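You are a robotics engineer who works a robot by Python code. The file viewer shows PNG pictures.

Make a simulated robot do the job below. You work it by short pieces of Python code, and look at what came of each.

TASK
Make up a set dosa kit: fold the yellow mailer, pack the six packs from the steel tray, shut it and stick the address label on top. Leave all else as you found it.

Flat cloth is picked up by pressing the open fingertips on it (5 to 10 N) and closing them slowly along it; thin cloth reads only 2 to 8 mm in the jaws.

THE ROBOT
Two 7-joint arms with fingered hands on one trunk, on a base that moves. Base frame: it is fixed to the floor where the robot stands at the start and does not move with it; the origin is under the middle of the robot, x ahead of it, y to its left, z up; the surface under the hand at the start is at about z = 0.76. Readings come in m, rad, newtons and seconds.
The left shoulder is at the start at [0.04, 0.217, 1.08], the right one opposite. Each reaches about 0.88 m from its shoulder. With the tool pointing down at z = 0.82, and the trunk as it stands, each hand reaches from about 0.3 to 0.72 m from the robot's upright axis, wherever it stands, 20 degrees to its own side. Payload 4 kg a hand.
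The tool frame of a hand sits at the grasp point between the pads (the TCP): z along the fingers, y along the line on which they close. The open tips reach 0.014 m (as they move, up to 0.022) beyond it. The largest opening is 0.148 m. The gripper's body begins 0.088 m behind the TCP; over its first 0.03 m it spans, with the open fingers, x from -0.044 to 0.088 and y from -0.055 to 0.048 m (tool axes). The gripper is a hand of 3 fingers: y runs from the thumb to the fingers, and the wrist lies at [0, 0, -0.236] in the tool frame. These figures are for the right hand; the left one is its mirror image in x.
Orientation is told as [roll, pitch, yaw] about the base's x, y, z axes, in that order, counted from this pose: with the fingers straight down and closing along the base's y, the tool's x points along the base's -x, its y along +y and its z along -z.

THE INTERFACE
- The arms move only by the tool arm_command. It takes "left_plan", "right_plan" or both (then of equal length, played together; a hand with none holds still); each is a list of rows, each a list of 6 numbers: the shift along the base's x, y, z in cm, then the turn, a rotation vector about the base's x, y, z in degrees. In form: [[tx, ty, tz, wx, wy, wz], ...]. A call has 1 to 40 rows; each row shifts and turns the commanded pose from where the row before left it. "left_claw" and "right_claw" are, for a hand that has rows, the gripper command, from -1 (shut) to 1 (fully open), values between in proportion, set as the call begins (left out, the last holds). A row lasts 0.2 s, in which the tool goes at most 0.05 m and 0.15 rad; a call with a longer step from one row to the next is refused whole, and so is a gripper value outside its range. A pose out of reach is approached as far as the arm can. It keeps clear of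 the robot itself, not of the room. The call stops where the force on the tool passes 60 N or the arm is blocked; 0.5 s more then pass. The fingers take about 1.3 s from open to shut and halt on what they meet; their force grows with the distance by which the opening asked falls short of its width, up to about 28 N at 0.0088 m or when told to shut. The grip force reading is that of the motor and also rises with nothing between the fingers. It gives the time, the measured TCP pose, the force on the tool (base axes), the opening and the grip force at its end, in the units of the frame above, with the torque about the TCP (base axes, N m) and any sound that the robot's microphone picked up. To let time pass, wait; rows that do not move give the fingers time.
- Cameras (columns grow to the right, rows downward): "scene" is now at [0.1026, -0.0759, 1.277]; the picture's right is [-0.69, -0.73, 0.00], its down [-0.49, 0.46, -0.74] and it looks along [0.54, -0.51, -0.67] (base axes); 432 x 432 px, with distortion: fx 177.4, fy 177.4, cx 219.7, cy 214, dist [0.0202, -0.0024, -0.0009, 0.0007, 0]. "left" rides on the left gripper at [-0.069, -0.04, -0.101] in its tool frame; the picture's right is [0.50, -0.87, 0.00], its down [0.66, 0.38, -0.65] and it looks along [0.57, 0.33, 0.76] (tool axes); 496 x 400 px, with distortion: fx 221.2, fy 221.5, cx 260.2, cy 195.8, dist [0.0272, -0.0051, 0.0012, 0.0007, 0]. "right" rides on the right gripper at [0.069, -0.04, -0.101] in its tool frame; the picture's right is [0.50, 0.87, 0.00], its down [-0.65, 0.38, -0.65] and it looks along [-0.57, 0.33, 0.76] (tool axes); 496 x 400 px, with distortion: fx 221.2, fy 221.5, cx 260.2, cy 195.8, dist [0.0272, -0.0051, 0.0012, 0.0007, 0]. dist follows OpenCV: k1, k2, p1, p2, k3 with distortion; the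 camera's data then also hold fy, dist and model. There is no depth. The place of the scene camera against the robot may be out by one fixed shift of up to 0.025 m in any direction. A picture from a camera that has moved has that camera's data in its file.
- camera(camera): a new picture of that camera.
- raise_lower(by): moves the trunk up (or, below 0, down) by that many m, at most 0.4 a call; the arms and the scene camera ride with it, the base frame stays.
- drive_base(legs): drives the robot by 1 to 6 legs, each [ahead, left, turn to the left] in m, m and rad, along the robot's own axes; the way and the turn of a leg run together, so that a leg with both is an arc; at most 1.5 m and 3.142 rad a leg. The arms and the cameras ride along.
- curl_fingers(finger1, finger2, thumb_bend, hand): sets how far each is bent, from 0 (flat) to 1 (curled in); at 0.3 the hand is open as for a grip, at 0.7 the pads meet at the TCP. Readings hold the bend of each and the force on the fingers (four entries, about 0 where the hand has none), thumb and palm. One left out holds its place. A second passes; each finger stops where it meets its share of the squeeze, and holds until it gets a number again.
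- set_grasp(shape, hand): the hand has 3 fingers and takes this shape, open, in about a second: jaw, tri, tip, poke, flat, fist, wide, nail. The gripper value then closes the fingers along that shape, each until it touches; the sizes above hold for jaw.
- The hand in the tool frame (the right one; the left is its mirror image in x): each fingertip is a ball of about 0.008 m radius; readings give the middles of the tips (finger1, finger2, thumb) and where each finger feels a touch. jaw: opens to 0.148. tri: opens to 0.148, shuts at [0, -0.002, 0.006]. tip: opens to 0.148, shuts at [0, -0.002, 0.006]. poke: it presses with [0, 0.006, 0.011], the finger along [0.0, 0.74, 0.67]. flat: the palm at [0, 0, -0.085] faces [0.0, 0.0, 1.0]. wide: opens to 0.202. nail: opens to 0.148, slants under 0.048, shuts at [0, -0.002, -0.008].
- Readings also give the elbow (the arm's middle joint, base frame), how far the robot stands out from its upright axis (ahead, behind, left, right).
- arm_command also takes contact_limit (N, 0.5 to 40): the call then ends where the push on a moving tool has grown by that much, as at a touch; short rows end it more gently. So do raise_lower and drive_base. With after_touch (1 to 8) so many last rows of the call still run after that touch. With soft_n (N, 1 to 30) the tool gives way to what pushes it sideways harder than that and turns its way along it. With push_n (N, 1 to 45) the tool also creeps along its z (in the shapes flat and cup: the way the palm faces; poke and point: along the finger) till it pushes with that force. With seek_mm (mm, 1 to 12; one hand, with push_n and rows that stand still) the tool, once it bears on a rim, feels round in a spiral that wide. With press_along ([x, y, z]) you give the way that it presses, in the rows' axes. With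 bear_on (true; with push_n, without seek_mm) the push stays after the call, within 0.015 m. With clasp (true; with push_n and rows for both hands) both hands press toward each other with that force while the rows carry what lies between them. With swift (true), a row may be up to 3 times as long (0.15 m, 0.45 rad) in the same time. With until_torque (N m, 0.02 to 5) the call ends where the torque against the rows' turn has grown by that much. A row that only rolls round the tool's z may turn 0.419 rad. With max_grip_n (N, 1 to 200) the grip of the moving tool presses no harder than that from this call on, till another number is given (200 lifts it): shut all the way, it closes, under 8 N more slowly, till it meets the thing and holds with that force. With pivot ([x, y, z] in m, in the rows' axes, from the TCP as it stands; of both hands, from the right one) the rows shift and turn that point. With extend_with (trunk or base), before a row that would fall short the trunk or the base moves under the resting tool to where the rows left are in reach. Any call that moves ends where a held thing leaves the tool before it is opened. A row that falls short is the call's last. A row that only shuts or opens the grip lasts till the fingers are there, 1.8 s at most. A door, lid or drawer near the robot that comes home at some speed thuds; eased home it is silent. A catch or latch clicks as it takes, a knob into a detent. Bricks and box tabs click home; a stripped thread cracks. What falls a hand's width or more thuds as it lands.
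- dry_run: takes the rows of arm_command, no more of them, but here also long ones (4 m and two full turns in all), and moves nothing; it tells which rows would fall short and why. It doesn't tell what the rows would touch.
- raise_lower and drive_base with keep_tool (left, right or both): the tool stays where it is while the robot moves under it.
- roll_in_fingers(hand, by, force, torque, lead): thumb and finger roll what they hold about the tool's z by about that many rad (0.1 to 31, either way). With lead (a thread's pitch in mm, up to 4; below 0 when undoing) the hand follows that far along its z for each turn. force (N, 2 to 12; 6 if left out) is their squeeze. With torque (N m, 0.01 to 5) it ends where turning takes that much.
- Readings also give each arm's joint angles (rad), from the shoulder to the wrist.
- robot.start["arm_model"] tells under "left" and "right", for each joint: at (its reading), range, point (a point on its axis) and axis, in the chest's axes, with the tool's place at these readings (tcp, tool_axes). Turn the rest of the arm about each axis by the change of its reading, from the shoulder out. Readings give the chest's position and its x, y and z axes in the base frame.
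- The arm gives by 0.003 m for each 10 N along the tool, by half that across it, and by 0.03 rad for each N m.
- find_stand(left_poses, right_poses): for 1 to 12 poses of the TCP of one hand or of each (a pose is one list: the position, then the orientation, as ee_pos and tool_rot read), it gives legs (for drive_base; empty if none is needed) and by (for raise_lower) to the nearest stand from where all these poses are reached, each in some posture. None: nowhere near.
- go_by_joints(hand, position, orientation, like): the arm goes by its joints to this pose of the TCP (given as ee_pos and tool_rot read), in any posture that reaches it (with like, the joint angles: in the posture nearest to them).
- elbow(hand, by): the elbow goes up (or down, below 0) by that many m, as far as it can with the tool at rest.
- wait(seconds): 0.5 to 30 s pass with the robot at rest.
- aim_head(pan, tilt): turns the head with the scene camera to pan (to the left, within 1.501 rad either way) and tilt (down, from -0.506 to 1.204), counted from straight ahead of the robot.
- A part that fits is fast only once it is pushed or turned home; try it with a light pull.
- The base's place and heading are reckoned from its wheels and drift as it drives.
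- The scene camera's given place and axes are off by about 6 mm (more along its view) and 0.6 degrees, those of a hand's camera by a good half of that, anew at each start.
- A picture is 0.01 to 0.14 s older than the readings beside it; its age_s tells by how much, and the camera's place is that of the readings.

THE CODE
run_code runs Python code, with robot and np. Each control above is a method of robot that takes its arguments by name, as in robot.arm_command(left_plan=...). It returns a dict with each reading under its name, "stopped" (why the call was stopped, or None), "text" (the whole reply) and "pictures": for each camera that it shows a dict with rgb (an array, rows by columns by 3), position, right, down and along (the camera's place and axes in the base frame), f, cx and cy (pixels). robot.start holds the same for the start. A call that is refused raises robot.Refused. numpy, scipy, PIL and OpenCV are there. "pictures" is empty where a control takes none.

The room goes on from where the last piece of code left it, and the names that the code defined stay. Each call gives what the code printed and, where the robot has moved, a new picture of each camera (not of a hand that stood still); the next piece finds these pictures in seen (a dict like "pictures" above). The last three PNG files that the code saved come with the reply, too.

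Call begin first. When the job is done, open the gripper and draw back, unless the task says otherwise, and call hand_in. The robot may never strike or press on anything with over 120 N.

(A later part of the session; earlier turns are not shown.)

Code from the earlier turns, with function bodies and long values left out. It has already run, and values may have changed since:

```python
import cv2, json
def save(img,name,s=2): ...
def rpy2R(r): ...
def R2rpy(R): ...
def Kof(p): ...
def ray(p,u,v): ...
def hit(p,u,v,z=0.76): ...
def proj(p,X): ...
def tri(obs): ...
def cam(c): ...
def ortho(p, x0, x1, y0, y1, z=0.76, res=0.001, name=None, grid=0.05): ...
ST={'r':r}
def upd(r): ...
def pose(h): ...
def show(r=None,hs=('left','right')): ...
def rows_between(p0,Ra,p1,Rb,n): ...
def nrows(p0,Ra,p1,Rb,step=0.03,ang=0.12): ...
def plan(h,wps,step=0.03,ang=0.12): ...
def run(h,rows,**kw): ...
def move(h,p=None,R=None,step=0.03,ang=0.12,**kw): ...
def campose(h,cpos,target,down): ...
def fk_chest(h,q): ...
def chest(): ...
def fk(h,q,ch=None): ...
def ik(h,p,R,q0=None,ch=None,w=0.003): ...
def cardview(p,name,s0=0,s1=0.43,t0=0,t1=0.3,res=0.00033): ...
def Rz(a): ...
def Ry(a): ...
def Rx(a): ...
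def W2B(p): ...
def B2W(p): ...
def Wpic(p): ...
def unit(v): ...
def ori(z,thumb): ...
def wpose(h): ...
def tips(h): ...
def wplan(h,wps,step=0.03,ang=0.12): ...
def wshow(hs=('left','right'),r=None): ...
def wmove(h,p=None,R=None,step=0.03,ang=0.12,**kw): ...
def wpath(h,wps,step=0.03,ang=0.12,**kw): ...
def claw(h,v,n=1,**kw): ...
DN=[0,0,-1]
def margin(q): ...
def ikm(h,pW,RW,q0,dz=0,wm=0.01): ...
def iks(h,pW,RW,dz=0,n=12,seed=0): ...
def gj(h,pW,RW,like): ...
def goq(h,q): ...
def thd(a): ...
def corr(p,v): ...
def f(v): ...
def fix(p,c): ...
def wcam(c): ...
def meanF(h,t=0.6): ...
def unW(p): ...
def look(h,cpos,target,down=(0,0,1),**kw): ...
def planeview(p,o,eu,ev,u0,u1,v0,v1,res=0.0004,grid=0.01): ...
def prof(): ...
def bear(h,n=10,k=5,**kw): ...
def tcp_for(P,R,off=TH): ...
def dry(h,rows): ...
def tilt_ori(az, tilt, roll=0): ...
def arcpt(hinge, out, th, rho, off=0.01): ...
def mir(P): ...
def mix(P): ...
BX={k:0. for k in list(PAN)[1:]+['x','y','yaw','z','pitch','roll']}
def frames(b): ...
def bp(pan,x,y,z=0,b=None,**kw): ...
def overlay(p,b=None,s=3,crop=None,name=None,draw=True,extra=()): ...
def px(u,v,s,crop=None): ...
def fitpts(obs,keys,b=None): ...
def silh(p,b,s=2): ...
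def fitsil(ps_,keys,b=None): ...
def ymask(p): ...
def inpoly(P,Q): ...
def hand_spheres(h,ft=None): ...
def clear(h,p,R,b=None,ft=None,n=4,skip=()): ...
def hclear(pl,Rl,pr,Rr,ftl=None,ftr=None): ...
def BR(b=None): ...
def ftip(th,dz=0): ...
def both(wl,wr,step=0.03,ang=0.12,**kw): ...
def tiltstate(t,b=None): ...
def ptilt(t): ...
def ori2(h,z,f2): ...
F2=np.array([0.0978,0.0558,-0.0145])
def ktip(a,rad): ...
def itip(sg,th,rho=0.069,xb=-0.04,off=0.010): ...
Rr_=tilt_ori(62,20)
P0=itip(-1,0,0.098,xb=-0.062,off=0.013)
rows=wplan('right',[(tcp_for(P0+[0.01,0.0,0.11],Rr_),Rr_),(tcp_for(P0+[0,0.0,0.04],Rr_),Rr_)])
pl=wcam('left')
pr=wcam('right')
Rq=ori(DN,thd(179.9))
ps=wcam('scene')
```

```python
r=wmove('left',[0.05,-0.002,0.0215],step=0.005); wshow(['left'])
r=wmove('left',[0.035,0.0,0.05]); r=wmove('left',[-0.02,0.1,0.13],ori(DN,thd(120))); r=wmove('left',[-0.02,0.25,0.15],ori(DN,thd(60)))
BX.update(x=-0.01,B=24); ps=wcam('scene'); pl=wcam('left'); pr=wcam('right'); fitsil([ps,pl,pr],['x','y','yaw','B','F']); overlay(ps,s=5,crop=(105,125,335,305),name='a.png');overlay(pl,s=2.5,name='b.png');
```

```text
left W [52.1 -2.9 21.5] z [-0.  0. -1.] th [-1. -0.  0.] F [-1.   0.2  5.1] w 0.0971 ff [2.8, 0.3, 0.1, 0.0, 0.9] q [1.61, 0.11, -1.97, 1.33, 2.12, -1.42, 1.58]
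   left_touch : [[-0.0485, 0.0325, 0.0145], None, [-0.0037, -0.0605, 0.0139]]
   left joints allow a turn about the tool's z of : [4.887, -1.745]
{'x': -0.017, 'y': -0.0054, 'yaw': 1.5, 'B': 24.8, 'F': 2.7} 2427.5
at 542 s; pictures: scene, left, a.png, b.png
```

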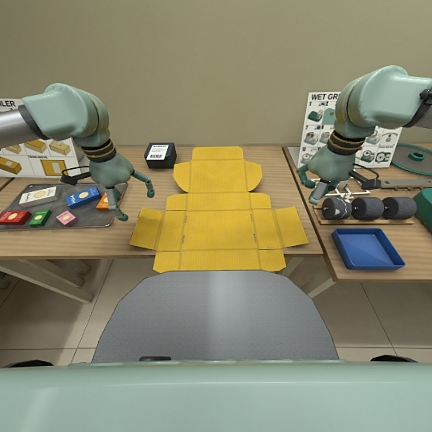

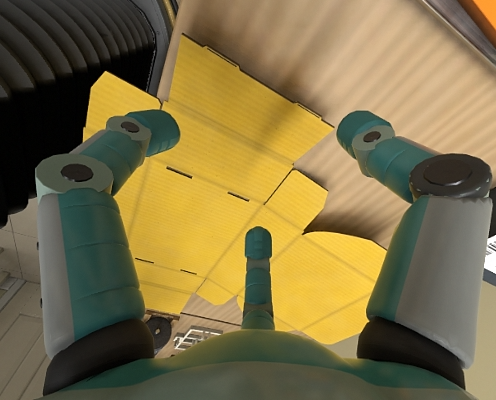

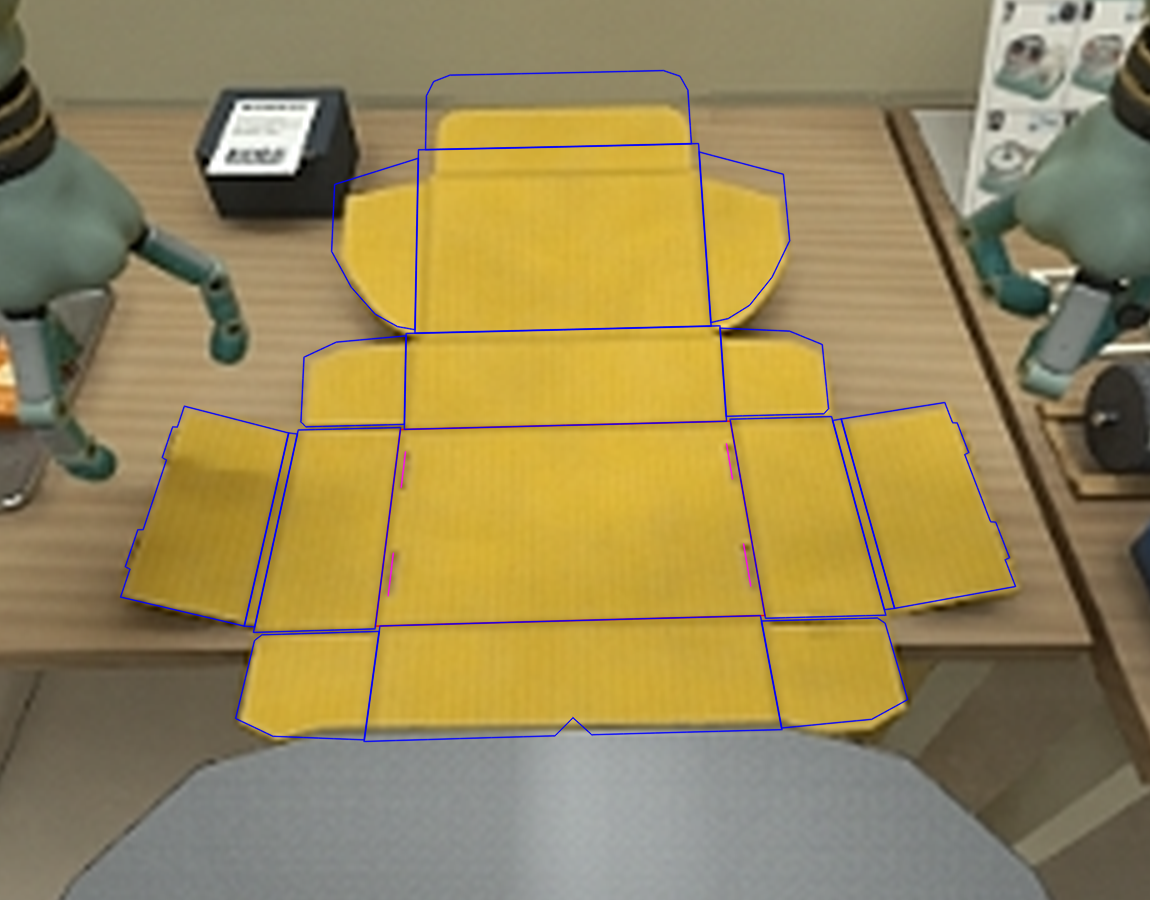

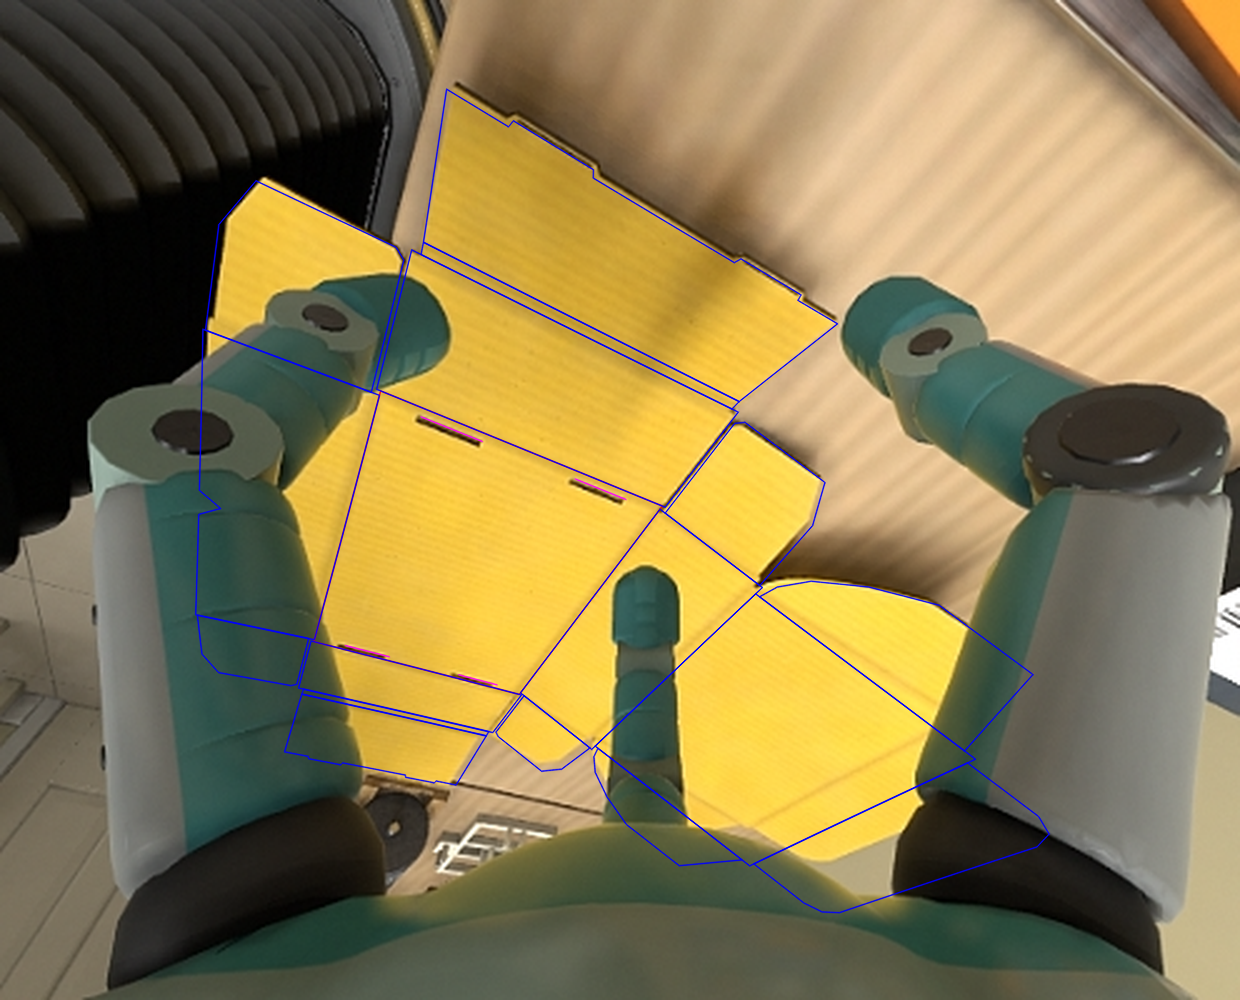

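```python
def fitsil(ps_,keys,b=None,blurs=(3,1.0),quiet=False):
    b=b or BX
    sc=np.array([0.001 if k in'xyz' else 0.3 if k in('yaw','pitch','roll') else 1.0 for k in keys])
    for bl in blurs:
        data=[]
        for p in ps_:
            im=p['rgb'].astype(float)+1; y=ymask(p); r_,g,b_=im[...,0],im[...,1],im[...,2]
            bg=(~y)&(r_>g*1.0)&(b_/r_>0.42)&(b_/r_<0.8)&(r_>50)
            data.append((p,y.astype(float),(y|bg).astype(float)))
        x=np.array([b[k] for k in keys],float)
        def f(x):
            c=dict(b); c.update(zip(keys,x))
            return np.concatenate([cv2.GaussianBlur((silh(p,c)-y)*w,(0,0),bl)[::2,::2].ravel() for p,y,w in data])
        e=f(x)
        for it in range(10):
            J=np.stack([(f(x+sc*np.eye(len(x))[i]*bl/1.5)-f(x-sc*np.eye(len(x))[i]*bl/1.5))/(2*bl/1.5) for i in range(len(x))],1)
            dx=-np.linalg.solve(J.T@J+0.003*np.eye(len(x)),J.T@e); ok=False
            for m in (2,1,0.4):
                e2=f(x+m*dx*sc)
                if e2@e2<e@e: x=x+m*dx*sc; e=e2; ok=True; break
            if not ok or np.abs(dx).max()<0.1: break
        b.update(zip(keys,map(float,x)))
    if not quiet: print({k:round(b[k],4 if k in'xyz' else 1) for k in keys},round(e@e,1))
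    return b
BX.update(B=18); fitsil([ps,pl,pr],['x','y','yaw','B','F','IL','IR'])
FTK=[[-0.0164,0.0092,-0.033],[0.0979,0.0553,-0.015],[0.0004,0.0211,-0.0302]]
def kpose(a,rad,al,yt=0.14,fw=0.2):
    R=ori2('left',[fw,-np.sin(np.radians(al)),-np.cos(np.radians(al))],[0,-1,0])
    P=np.array([BX['x'],BX['y'],0])+BR()@np.array([0.084+rad*np.cos(np.radians(a)),yt,rad*np.sin(np.radians(a))])
    dzs=0.045*np.tan(np.radians(47-al))   # the finger slopes: its tip lies lower than where the wing's edge meets it
    return tcp_for(P-[0,0,dzs*0.8],R,F2),R
Rh=ori([np.sin(np.radians(40)),0,-np.cos(np.radians(40))],[0,-1,0]); Ph=bp('base',-0.02,0.0,0.014)
FTS=[[0.0046,0.0024,0.0056],[-0.006,0.0025,0.0063],[0.0001,-0.0061,0.0061]]
for a,rad,al in ((19,0.19,3),(25,0.19,8),(35,0.185,18),(50,0.18,28),(70,0.175,32),(90,0.175,34),(110,0.175,34),(128,0.175,34)):
    b=dict(BX,B=a+2); p_,R_=kpose(a,rad,al); print(a,p_.round(3),clear('left',p_,R_,b,FTK),'|',clear('right',Ph,Rh,b,FTS,skip=('base',),n=3),hclear(p_,R_,Ph,Rh,FTK,FTS))
```

```text
{'x': -0.0182, 'y': -0.0075, 'yaw': 1.1, 'B': 16.7, 'F': -2.6, 'IL': 12.8, 'IR': 2.6} 665.4
19 [0.246 0.249 0.007] f2m-wL:-9 f2p-wL:-6 f2T-table:20 f2T-wL:29 | f1T-table:0 f1p-F:14 f1m-F:19 (289, 'f2m', 'f2p')
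25 [0.241 0.247 0.022] f2m-wL:-7 f2p-wL:-3 f2T-wL:22 f2m-lid:27 | f1T-table:0 f1p-F:14 f1m-F:19 (281, 'f2m', 'f2p')
35 [0.224 0.24  0.039] f2m-wL:-9 f2p-wL:-2 f2T-wL:12 f2T-lid:22 | f1T-table:0 f1p-F:14 f1m-F:19 (263, 'f2T', 'f2p')
50 [0.193 0.23  0.062] f2m-wL:-9 f2p-wL:-4 f2T-wL:4 f2T-lid:17 | f1T-table:0 f1p-F:14 f1m-F:19 (238, 'f2T', 'f2p')
70 [0.139 0.224 0.086] f2m-wL:-9 f2p-wL:-7 f2T-wL:-1 f2T-lid:15 | f1T-table:0 f1p-F:14 f1m-F:19 (202, 'f2T', 'f2p')
90 [0.08  0.22  0.095] f2m-wL:-10 f2p-wL:-8 f2T-wL:-4 f2T-lid:14 | f1T-table:0 f1p-F:14 f1m-F:19 (169, 'f2T', 'f2p')
110 [0.02  0.219 0.084] f2m-wL:-9 f2T-wL:-7 f2p-wL:-6 f2T-lid:13 | f1T-table:0 f1p-F:14 f1m-F:19 (132, 'f2T', 'palm')
128 [-0.028  0.218  0.058] f2m-wL:-10 f2T-wL:-8 f2p-wL:-3 f2T-lid:13 | f1T-table:0 f1p-F:14 wrist-T:15 (103, 'f2T', 'palm')
at 542 s; pictures: none, as the robot has not moved
```

```python
r=upd(robot.set_grasp(hand='right',shape='jaw')); r=claw('right',-1,4)
Ph=bp('base',-0.02,0.0,0.016)
rows=wplan('right',[(Ph+[0,-0.1,0.1],None),(Ph+[0,0,0.03],Rh),(Ph,Rh)])
if dry('right',rows):
    r=run('right',rows); r=bear('right',24,k=7,press_along=[0,0,-1]); wshow(['right']); print(r['right_fingertips'])
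r=upd(robot.set_grasp(hand='left',shape='poke')); r=upd(robot.wait(seconds=1))
r=upd(robot.curl_fingers(hand='left',finger2=0)); r=upd(robot.curl_fingers(hand='left',finger2=0,thumb_bend=0.9)); r=upd(robot.curl_fingers(hand='left',finger2=0)); print(r['left_fingertips'])
R0k=ori2('left',[0.42,-0.08,-0.9],[0,-1,0])
for yt,z in ((0.22,0.026),(0.19,0.026),(0.175,0.026),(0.165,0.026)):
    P=bp('base',0.245,yt,z); print(yt,tcp_for(P,R0k,F2).round(3),clear('left',tcp_for(P,R0k,F2),R0k,n=6))
rows=wplan('left',[(tcp_for(bp('base',0.235,0.23,0.1),R0k,F2),R0k),(tcp_for(bp('base',0.245,0.215,0.028),R0k,F2),R0k),(tcp_for(bp('base',0.245,0.172,0.026),R0k,F2),R0k)],step=0.02); dry('left',rows)
```

```text
14 every row is in reach
right W [-39.5  -7.2  16.5] z [ 0.65  0.   -0.76] th [-0. -1. -0.] F [-3.  -2.9 24.6] w 0.0002 ff [0.1, 0.0, 0.0, 0.0, 0.0] q [1.46, 0.13, -2.07, 2.16, 1.26, -2.02, 1.33]
   left_mean force : [0.0, 0.05, -0.1]
   right_mean force : [-3.02, -2.06, 18.55]
   right_still pressing with : 24
   right joints allow a turn about the tool's z of : [2.618, -4.538]
[[0.0028, 0.0023, 0.0047], [-0.0058, 0.0004, 0.0059], [-0.0001, -0.0073, 0.0055]]
[[-0.0165, 0.0101, -0.0329], [0.0958, 0.0552, -0.0138], [0.0, 0.0209, -0.0262]]
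0.22 [0.232 0.328 0.005] f1p-table:11 f2T-wL:32 f2m-wL:32 f2p-wL:59 f2m-eBL:90 f2T-eBL:91
0.19 [0.233 0.298 0.005] f2m-wL:6 f1p-table:11 f2T-wL:12 f2p-wL:32 f2T-lid:68 f2m-lid:70
0.175 [0.233 0.283 0.005] f2m-wL:-6 f1p-table:11 f2T-wL:12 f2p-wL:20 f2T-lid:54 f2m-lid:55
0.165 [0.233 0.273 0.005] f2m-wL:-8 f1p-table:11 f2T-wL:12 f2p-wL:14 f2T-lid:44 f2m-lid:46
21 every row is in reach
at 562 s; pictures: scene, right, left
```

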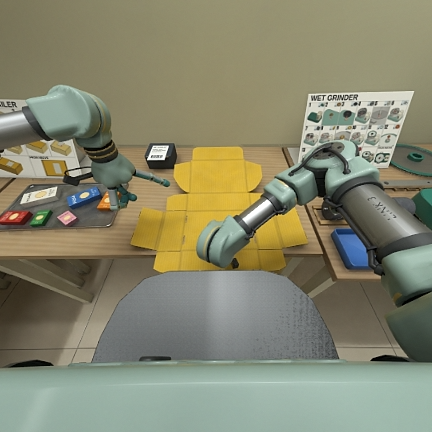

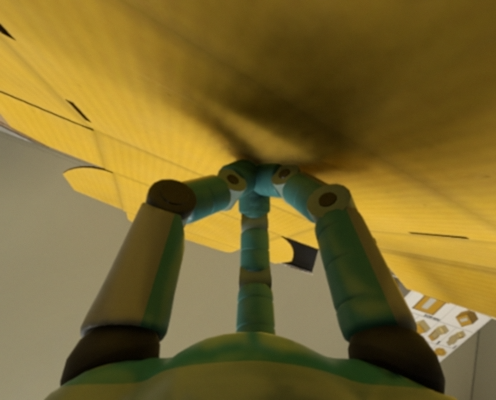

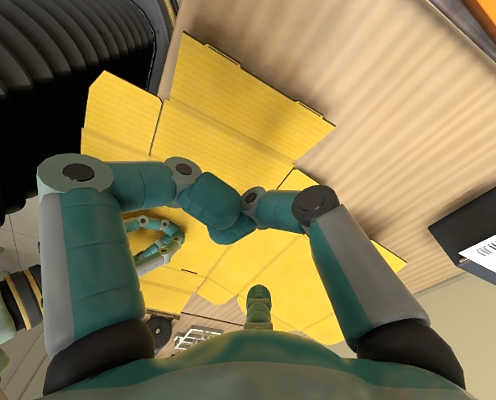

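```python
r=run('left',rows); wshow(['left'])
def kp(a,rad,al,yt,fw): return kpose(a,rad,al,yt,fw)
wp=[kp(21,0.168,9,0.155,0.44),kp(27,0.17,15,0.145,0.42),kp(35,0.172,22,0.14,0.38),kp(45,0.174,28,0.14,0.3),kp(55,0.175,30,0.14,0.22)]
for p_,R_ in wp: print(p_.round(3))
rows=wplan('left',wp,step=0.008,ang=0.04)
if dry('left',rows):
    r=run('left',rows); print(meanF('left')); wshow()
BX.update(B=56,lid=4,wL=8); overlay(wcam('scene'),s=5,crop=(105,95,335,305),name='a.png');
```

```text
left W [233.4 280.    5.8] z [ 0.43 -0.08 -0.9 ] th [0.8  0.5  0.33] F [ 0.4 -0.  -0.7] w 0.0054 ff [0.0, 0.1, 0.0, 0.0, 0.0] q [1.19, 0.52, -1.2, 0.96, 1.47, -1.27, -1.89]
   right_still pressing with : 24
   left joints allow a turn about the tool's z of : [1.047, -4.887]
[0.231 0.261 0.004]
[0.23  0.248 0.017]
[0.224 0.237 0.033]
[0.206 0.231 0.05 ]
[0.18  0.227 0.067]
17 every row is in reach
[ 1.59728093  0.67911239 -0.02      ]
left W [179.9 229.5  66.5] z [ 0.21 -0.49 -0.84] th [ 0.9   0.44 -0.03] F [ 1.7  0.6 -0.3] w 0.0054 ff [0.0, 1.7, 0.1, 0.1, 0.0] q [1.19, 0.59, -1.02, 1.0, 2.02, -1.55, -1.98]
right W [-39.3  -7.3  16.5] z [ 0.65  0.   -0.76] th [-0. -1. -0.] F [-3.1 -3.1 23.4] w 0.0002 ff [0.0, 0.1, 0.0, 0.0, 0.1] q [1.46, 0.13, -2.07, 2.16, 1.26, -2.02, 1.34]
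   left_mean force : [1.7, 0.35, -0.02]
   left_touch : [None, [0.0956, 0.0692, -0.0209], None]
   right_mean force : [-3.81, -1.53, 22.95]
   right_still pressing with : 24
at 572 s; pictures: scene, left, a.png
```

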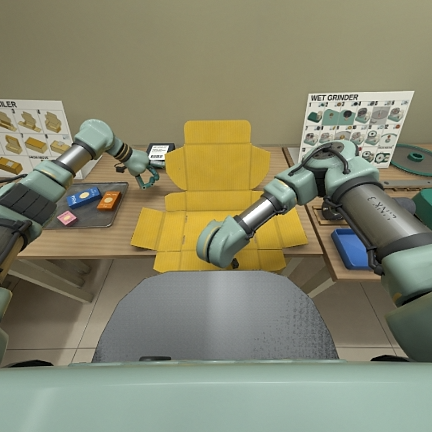

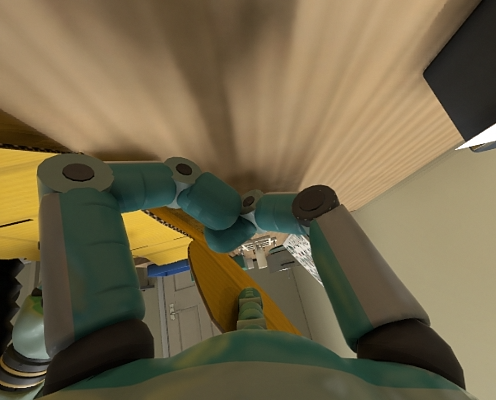

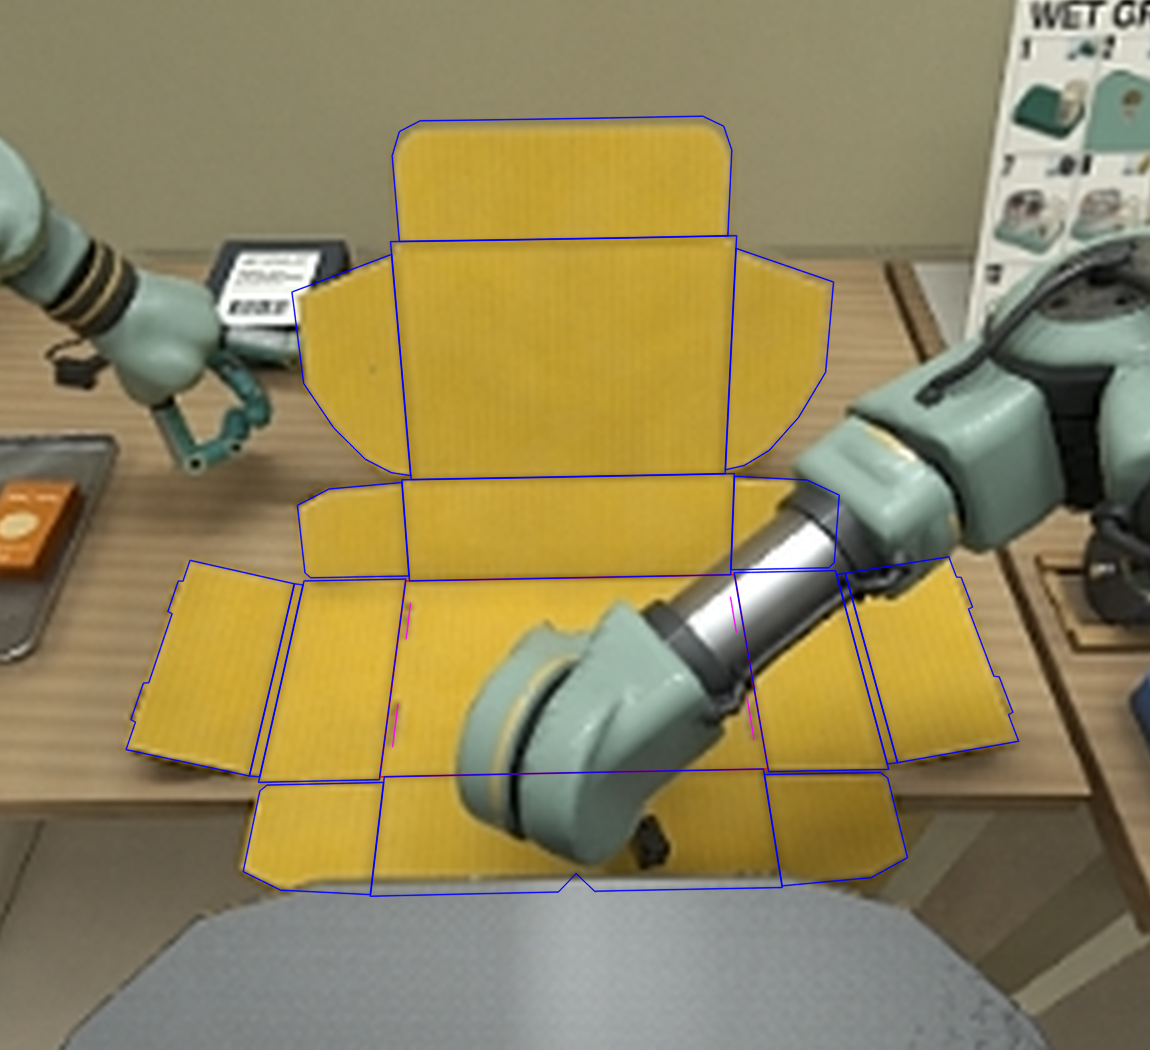

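```python
print(B2W(ST['r']['right_elbow']))
def sweepB(a0,a1,rad=0.172,step=7):
    n=int(np.ceil(abs(a1-a0)/step)); return wpath('left',[kp(a,rad,32,0.138,0.2) for a in np.linspace(a0,a1,n+1)[1:]],step=0.011,ang=0.05)
for a0,a1 in ((55,85),(85,102),(102,113)):
    r=sweepB(a0,a1); print(a1,meanF('left').round(2),ST['r']['left_finger forces'][1],r['stopped'])
r=upd(robot.wait(seconds=2)); print(r['left_finger forces'])
b=dict(BX,B=113); overlay(wcam('scene'),b,s=4,crop=(95,75,345,305),name='a.png'); overlay(wcam('left'),b,s=2,name='b.png')
a=113
while a>55:
    r=sweepB(a,a-8); a-=8; r=upd(robot.wait(seconds=0.5)); print(a,r['left_finger forces'][1])
    if r['left_finger forces'][1]<0.15: break
BX.update(B=a+6,lid=0,wL=0); ps=wcam('scene'); fitsil([ps,wcam('left')],['x','y','yaw','B','lid']); overlay(ps,s=4,crop=(95,75,345,305),name='c.png');
```

```text
[-0.08112416 -0.23717416  0.3042    ]
85 [1.13 0.2  0.52] 1.5 None
102 [1.3  0.13 0.58] 1.0 None
113 [ 1.42 -0.02  0.64] 0.8 None
[0.0, 0.7, 0.0, 0.0, 0.0, 0.0]
105 0.4
97 0.3
89 0.2
81 0.0
{'x': -0.0213, 'y': -0.0053, 'yaw': -0.8, 'B': 72.7, 'lid': 13.7} 1081.9
at 591 s; pictures: scene, left, a.png, b.png, c.png
```

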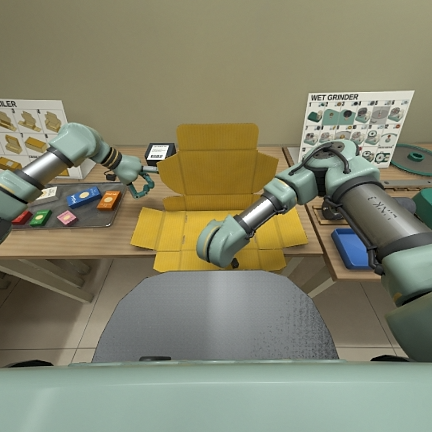

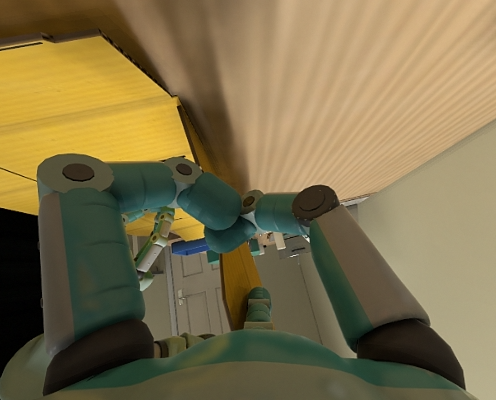

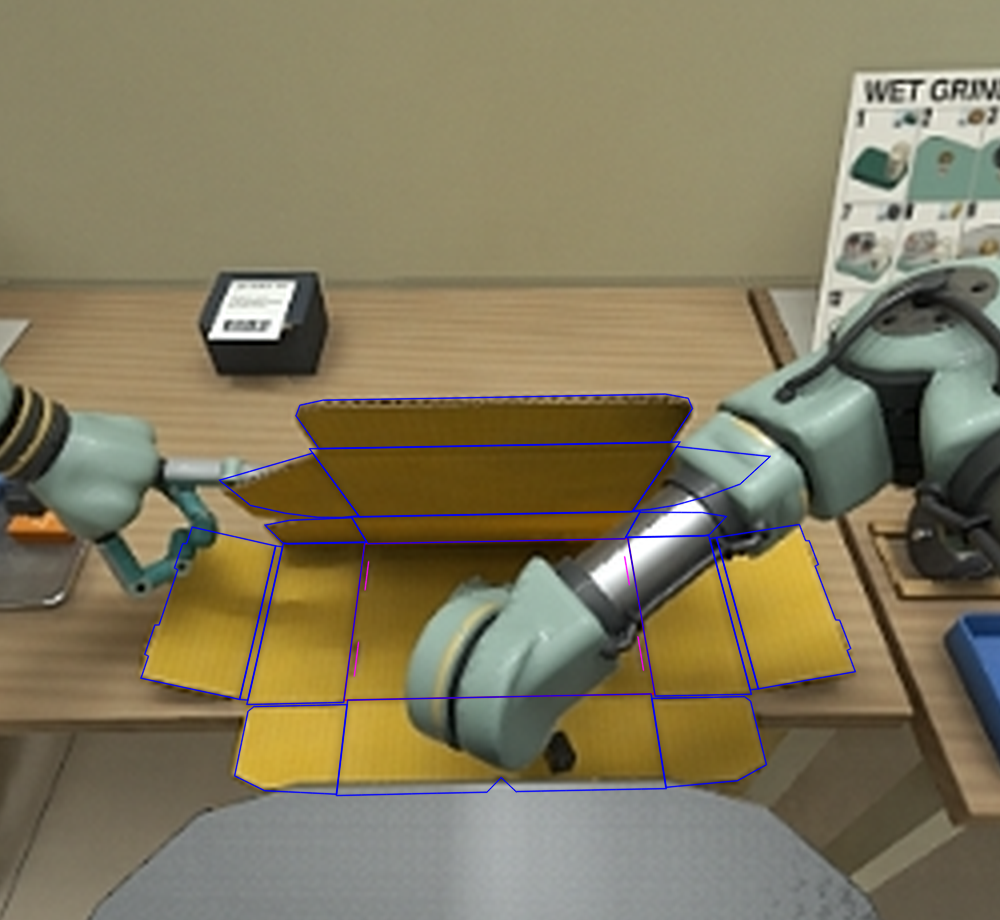

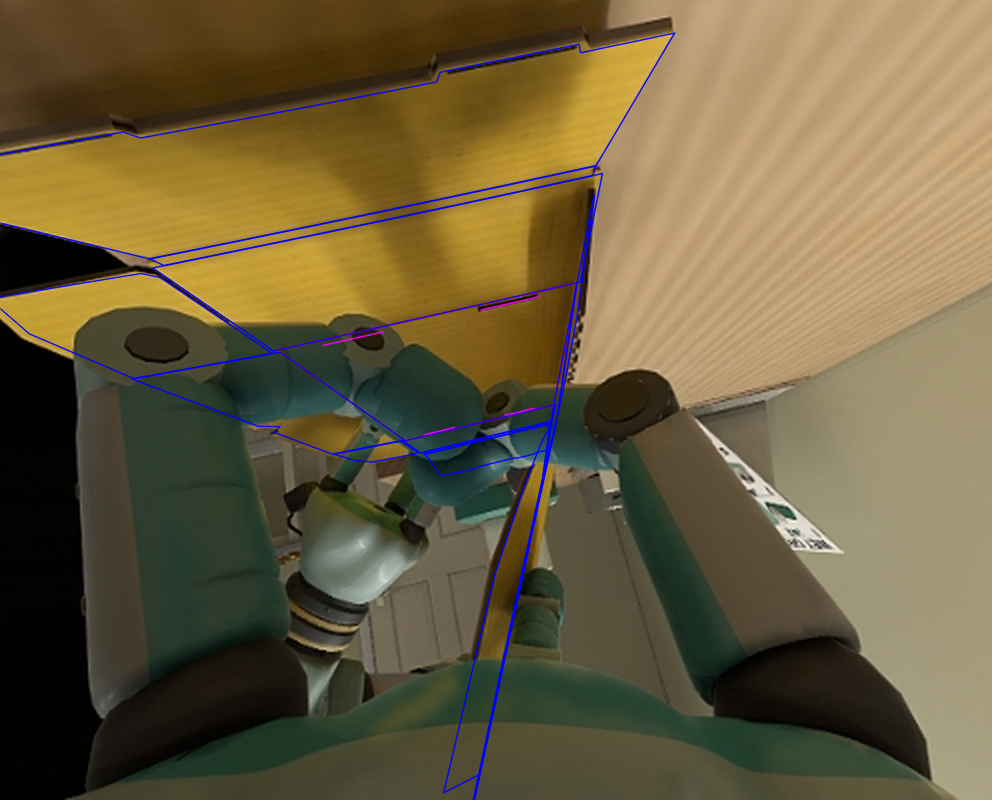

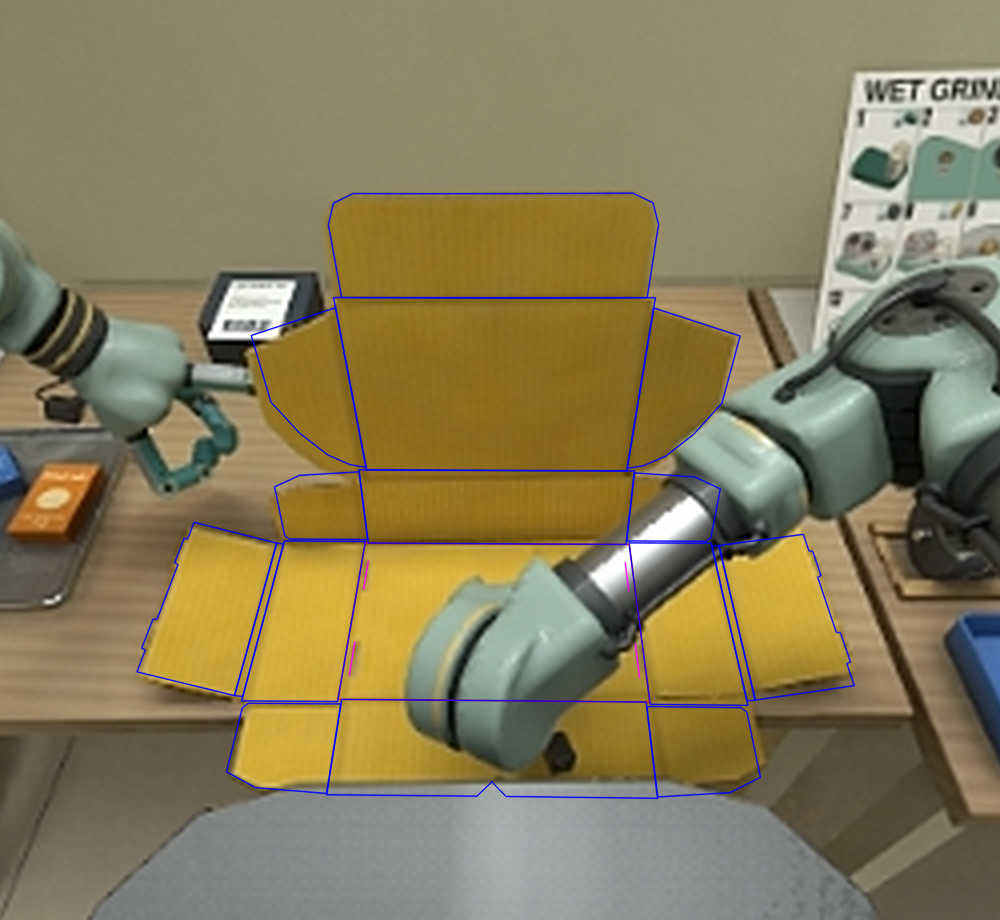

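```python
def ymask(p):
    im=p['rgb'].astype(float)+1; r_,g,b_=im[...,0],im[...,1],im[...,2]
    return (((b_/r_<0.42)&(g/r_>0.735))|((b_/r_<0.22)&(g/r_>0.64)))&(g/r_<0.93)&(r_>30)
p_,R_=kp(78,0.172,32,0.138,0.2); r=wmove('left',p_+[0,0.09,0.0]); r=wmove('left',[0.03,0.33,0.15],ori2('left',[0,-0.25,-1],[0.25,-1,0]))
BX.update(x=-0.0182,y=-0.0075,yaw=1.1,B=82,lid=2); ps=wcam('scene'); pl=wcam('left'); fitsil([ps,pl],['B','lid','wL','eBL']); overlay(ps,s=4,crop=(95,75,345,305),name='a.png'); overlay(pl,s=2.5,name='b.png');
```

```text
{'B': 81.7, 'lid': 9.5, 'wL': 5.2, 'eBL': 2.1} 642.2
at 594 s; pictures: scene, left, a.png, b.png
```

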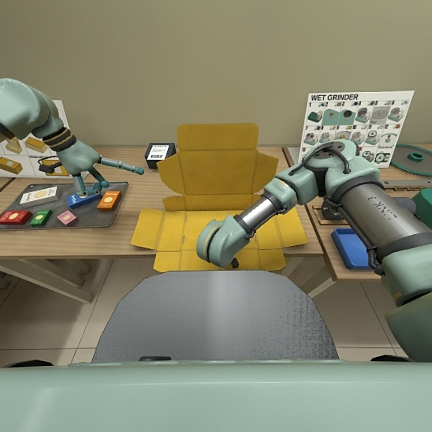

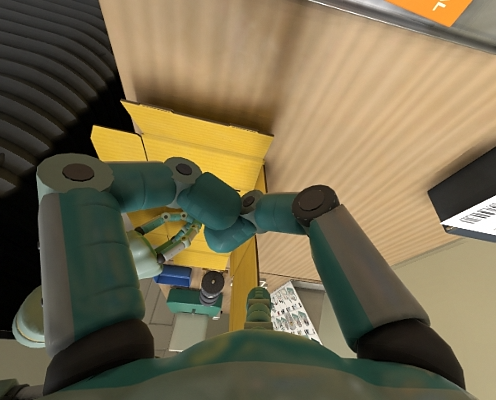

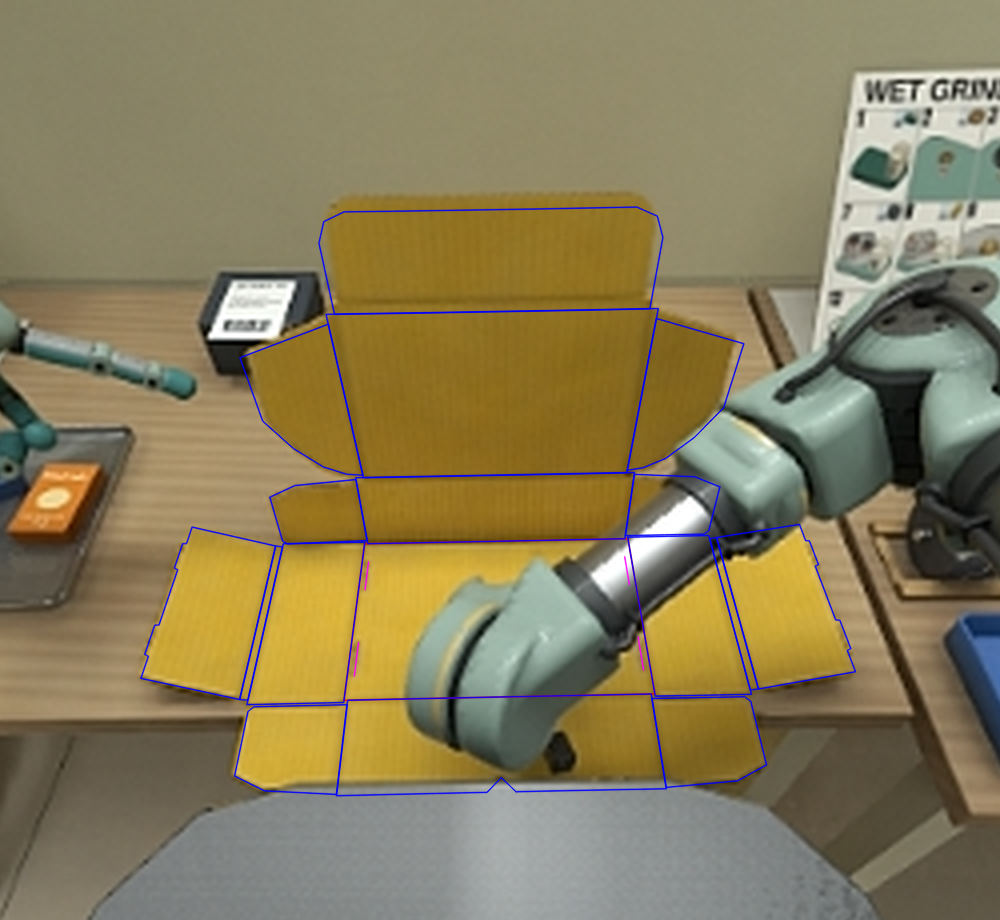

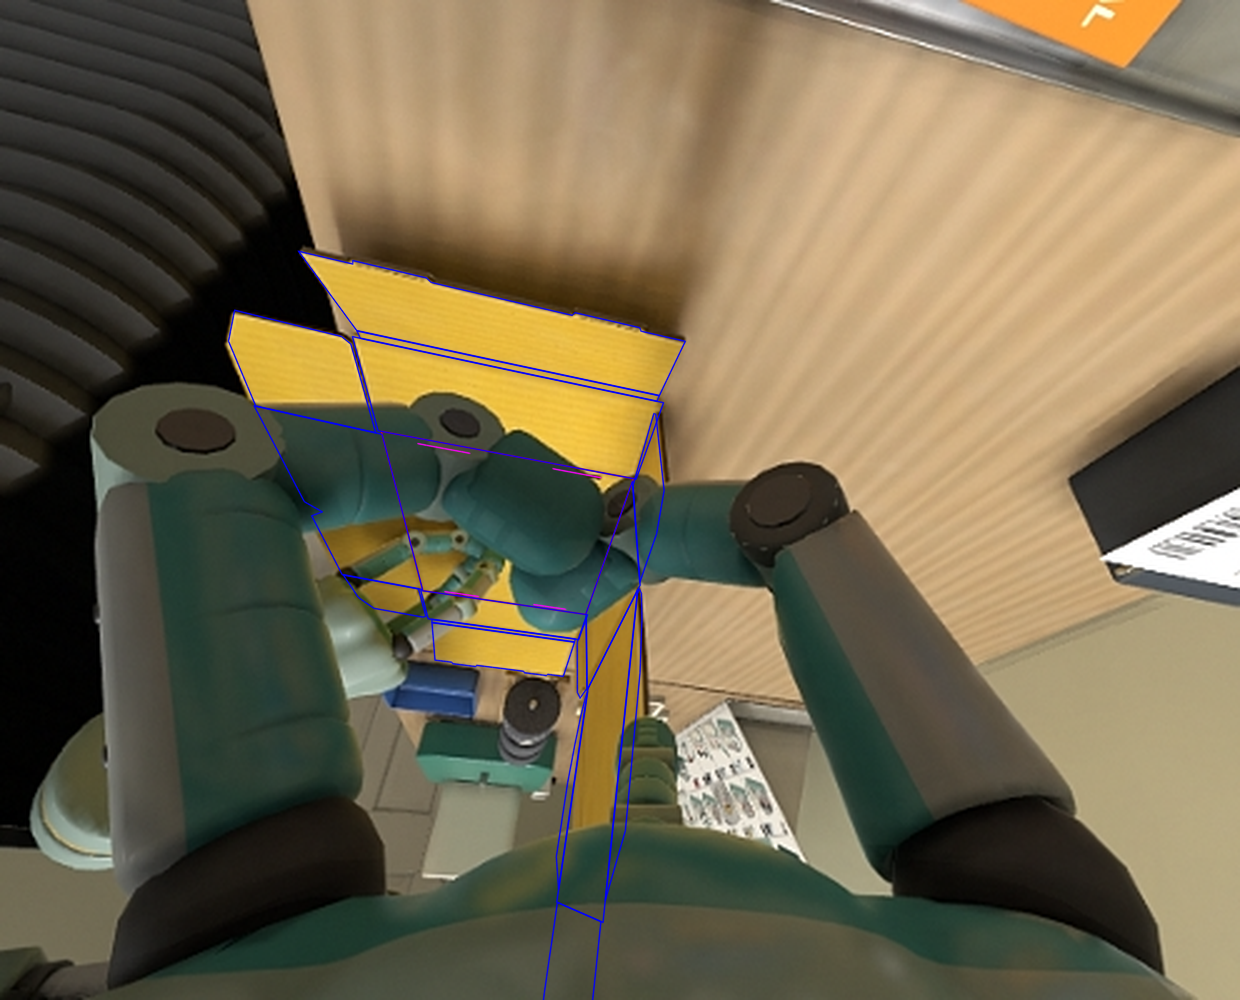

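```python
a0=wcam('scene'); r=upd(robot.wait(seconds=25)); a1=wcam('scene'); 
def top(p,u): 
    m=ymask(p)[:,u-3:u+4].mean(1); return m[100:150].sum()
print(top(a0,215),top(a1,215))
cr=(95,75,345,305)
obs=[(ps,k,xy,px(u,v,4,cr)) for k,xy,u,v in [('T',(0.38,0.112),324,222),('lid',(0.328,0.118),331,304),('lid',(0.328,-0.118),655,299),('lid',(0.163,0.118),363,478),('wR',(0.297,-0.187),739,338)]]
fitpts(obs,['B','lid'])
save(np.hstack([a0['rgb'][110:230,140:300],a1['rgb'][110:230,140:300]]),'a.png',4)
```

```text
26.0 26.0
{'B': 84.6, 'lid': -0.2} res [-0.2  1.3 -0.6 -0.5 -0.1 -0.6 -0.2  0.5  0.2 -1. ]
at 619 s; pictures: scene, a.png
```

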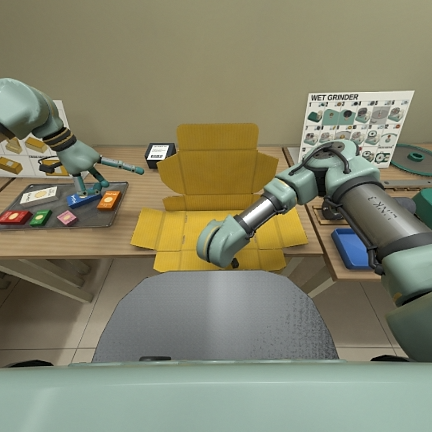

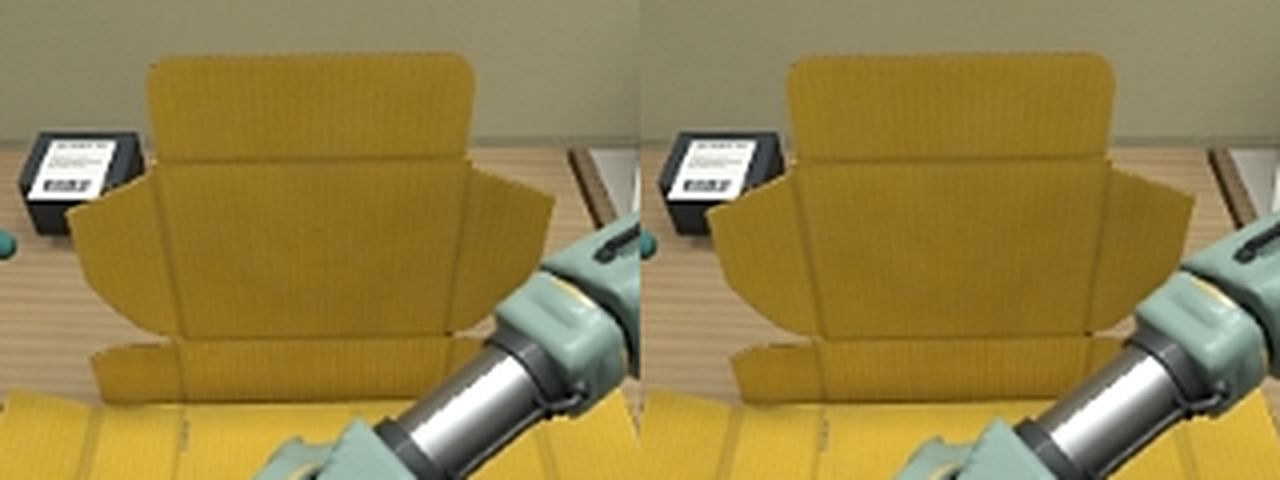

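```python
p_,R_=kp(78,0.172,32,0.138,0.2); r=wpath('left',[(p_+[0,0.09,0.0],R_),(p_,R_)],step=0.02)
r=sweepB(78,116.5); r=upd(robot.wait(seconds=2)); print(r['left_finger forces'],r['right_contact_force'])
r=sweepB(116.5,81); p_,R_=kp(81,0.172,32,0.138,0.2); r=wmove('left',p_+[0,0.09,0.0]); r=wmove('left',[0.03,0.33,0.15],ori2('left',[0,-0.25,-1],[0.25,-1,0]))
BX.update(B=88,lid=0,wL=3,eBL=0); ps=wcam('scene'); pl=wcam('left'); overlay(ps,s=4,crop=(95,75,345,305),name='a.png'); overlay(pl,s=2.5,name='b.png');
```

```text
[0.0, 2.0, 0.0, 0.1, 0.0, 0.1] [-3.4, -1.8, 23.5]
at 633 s; pictures: scene, a.png, b.png
```

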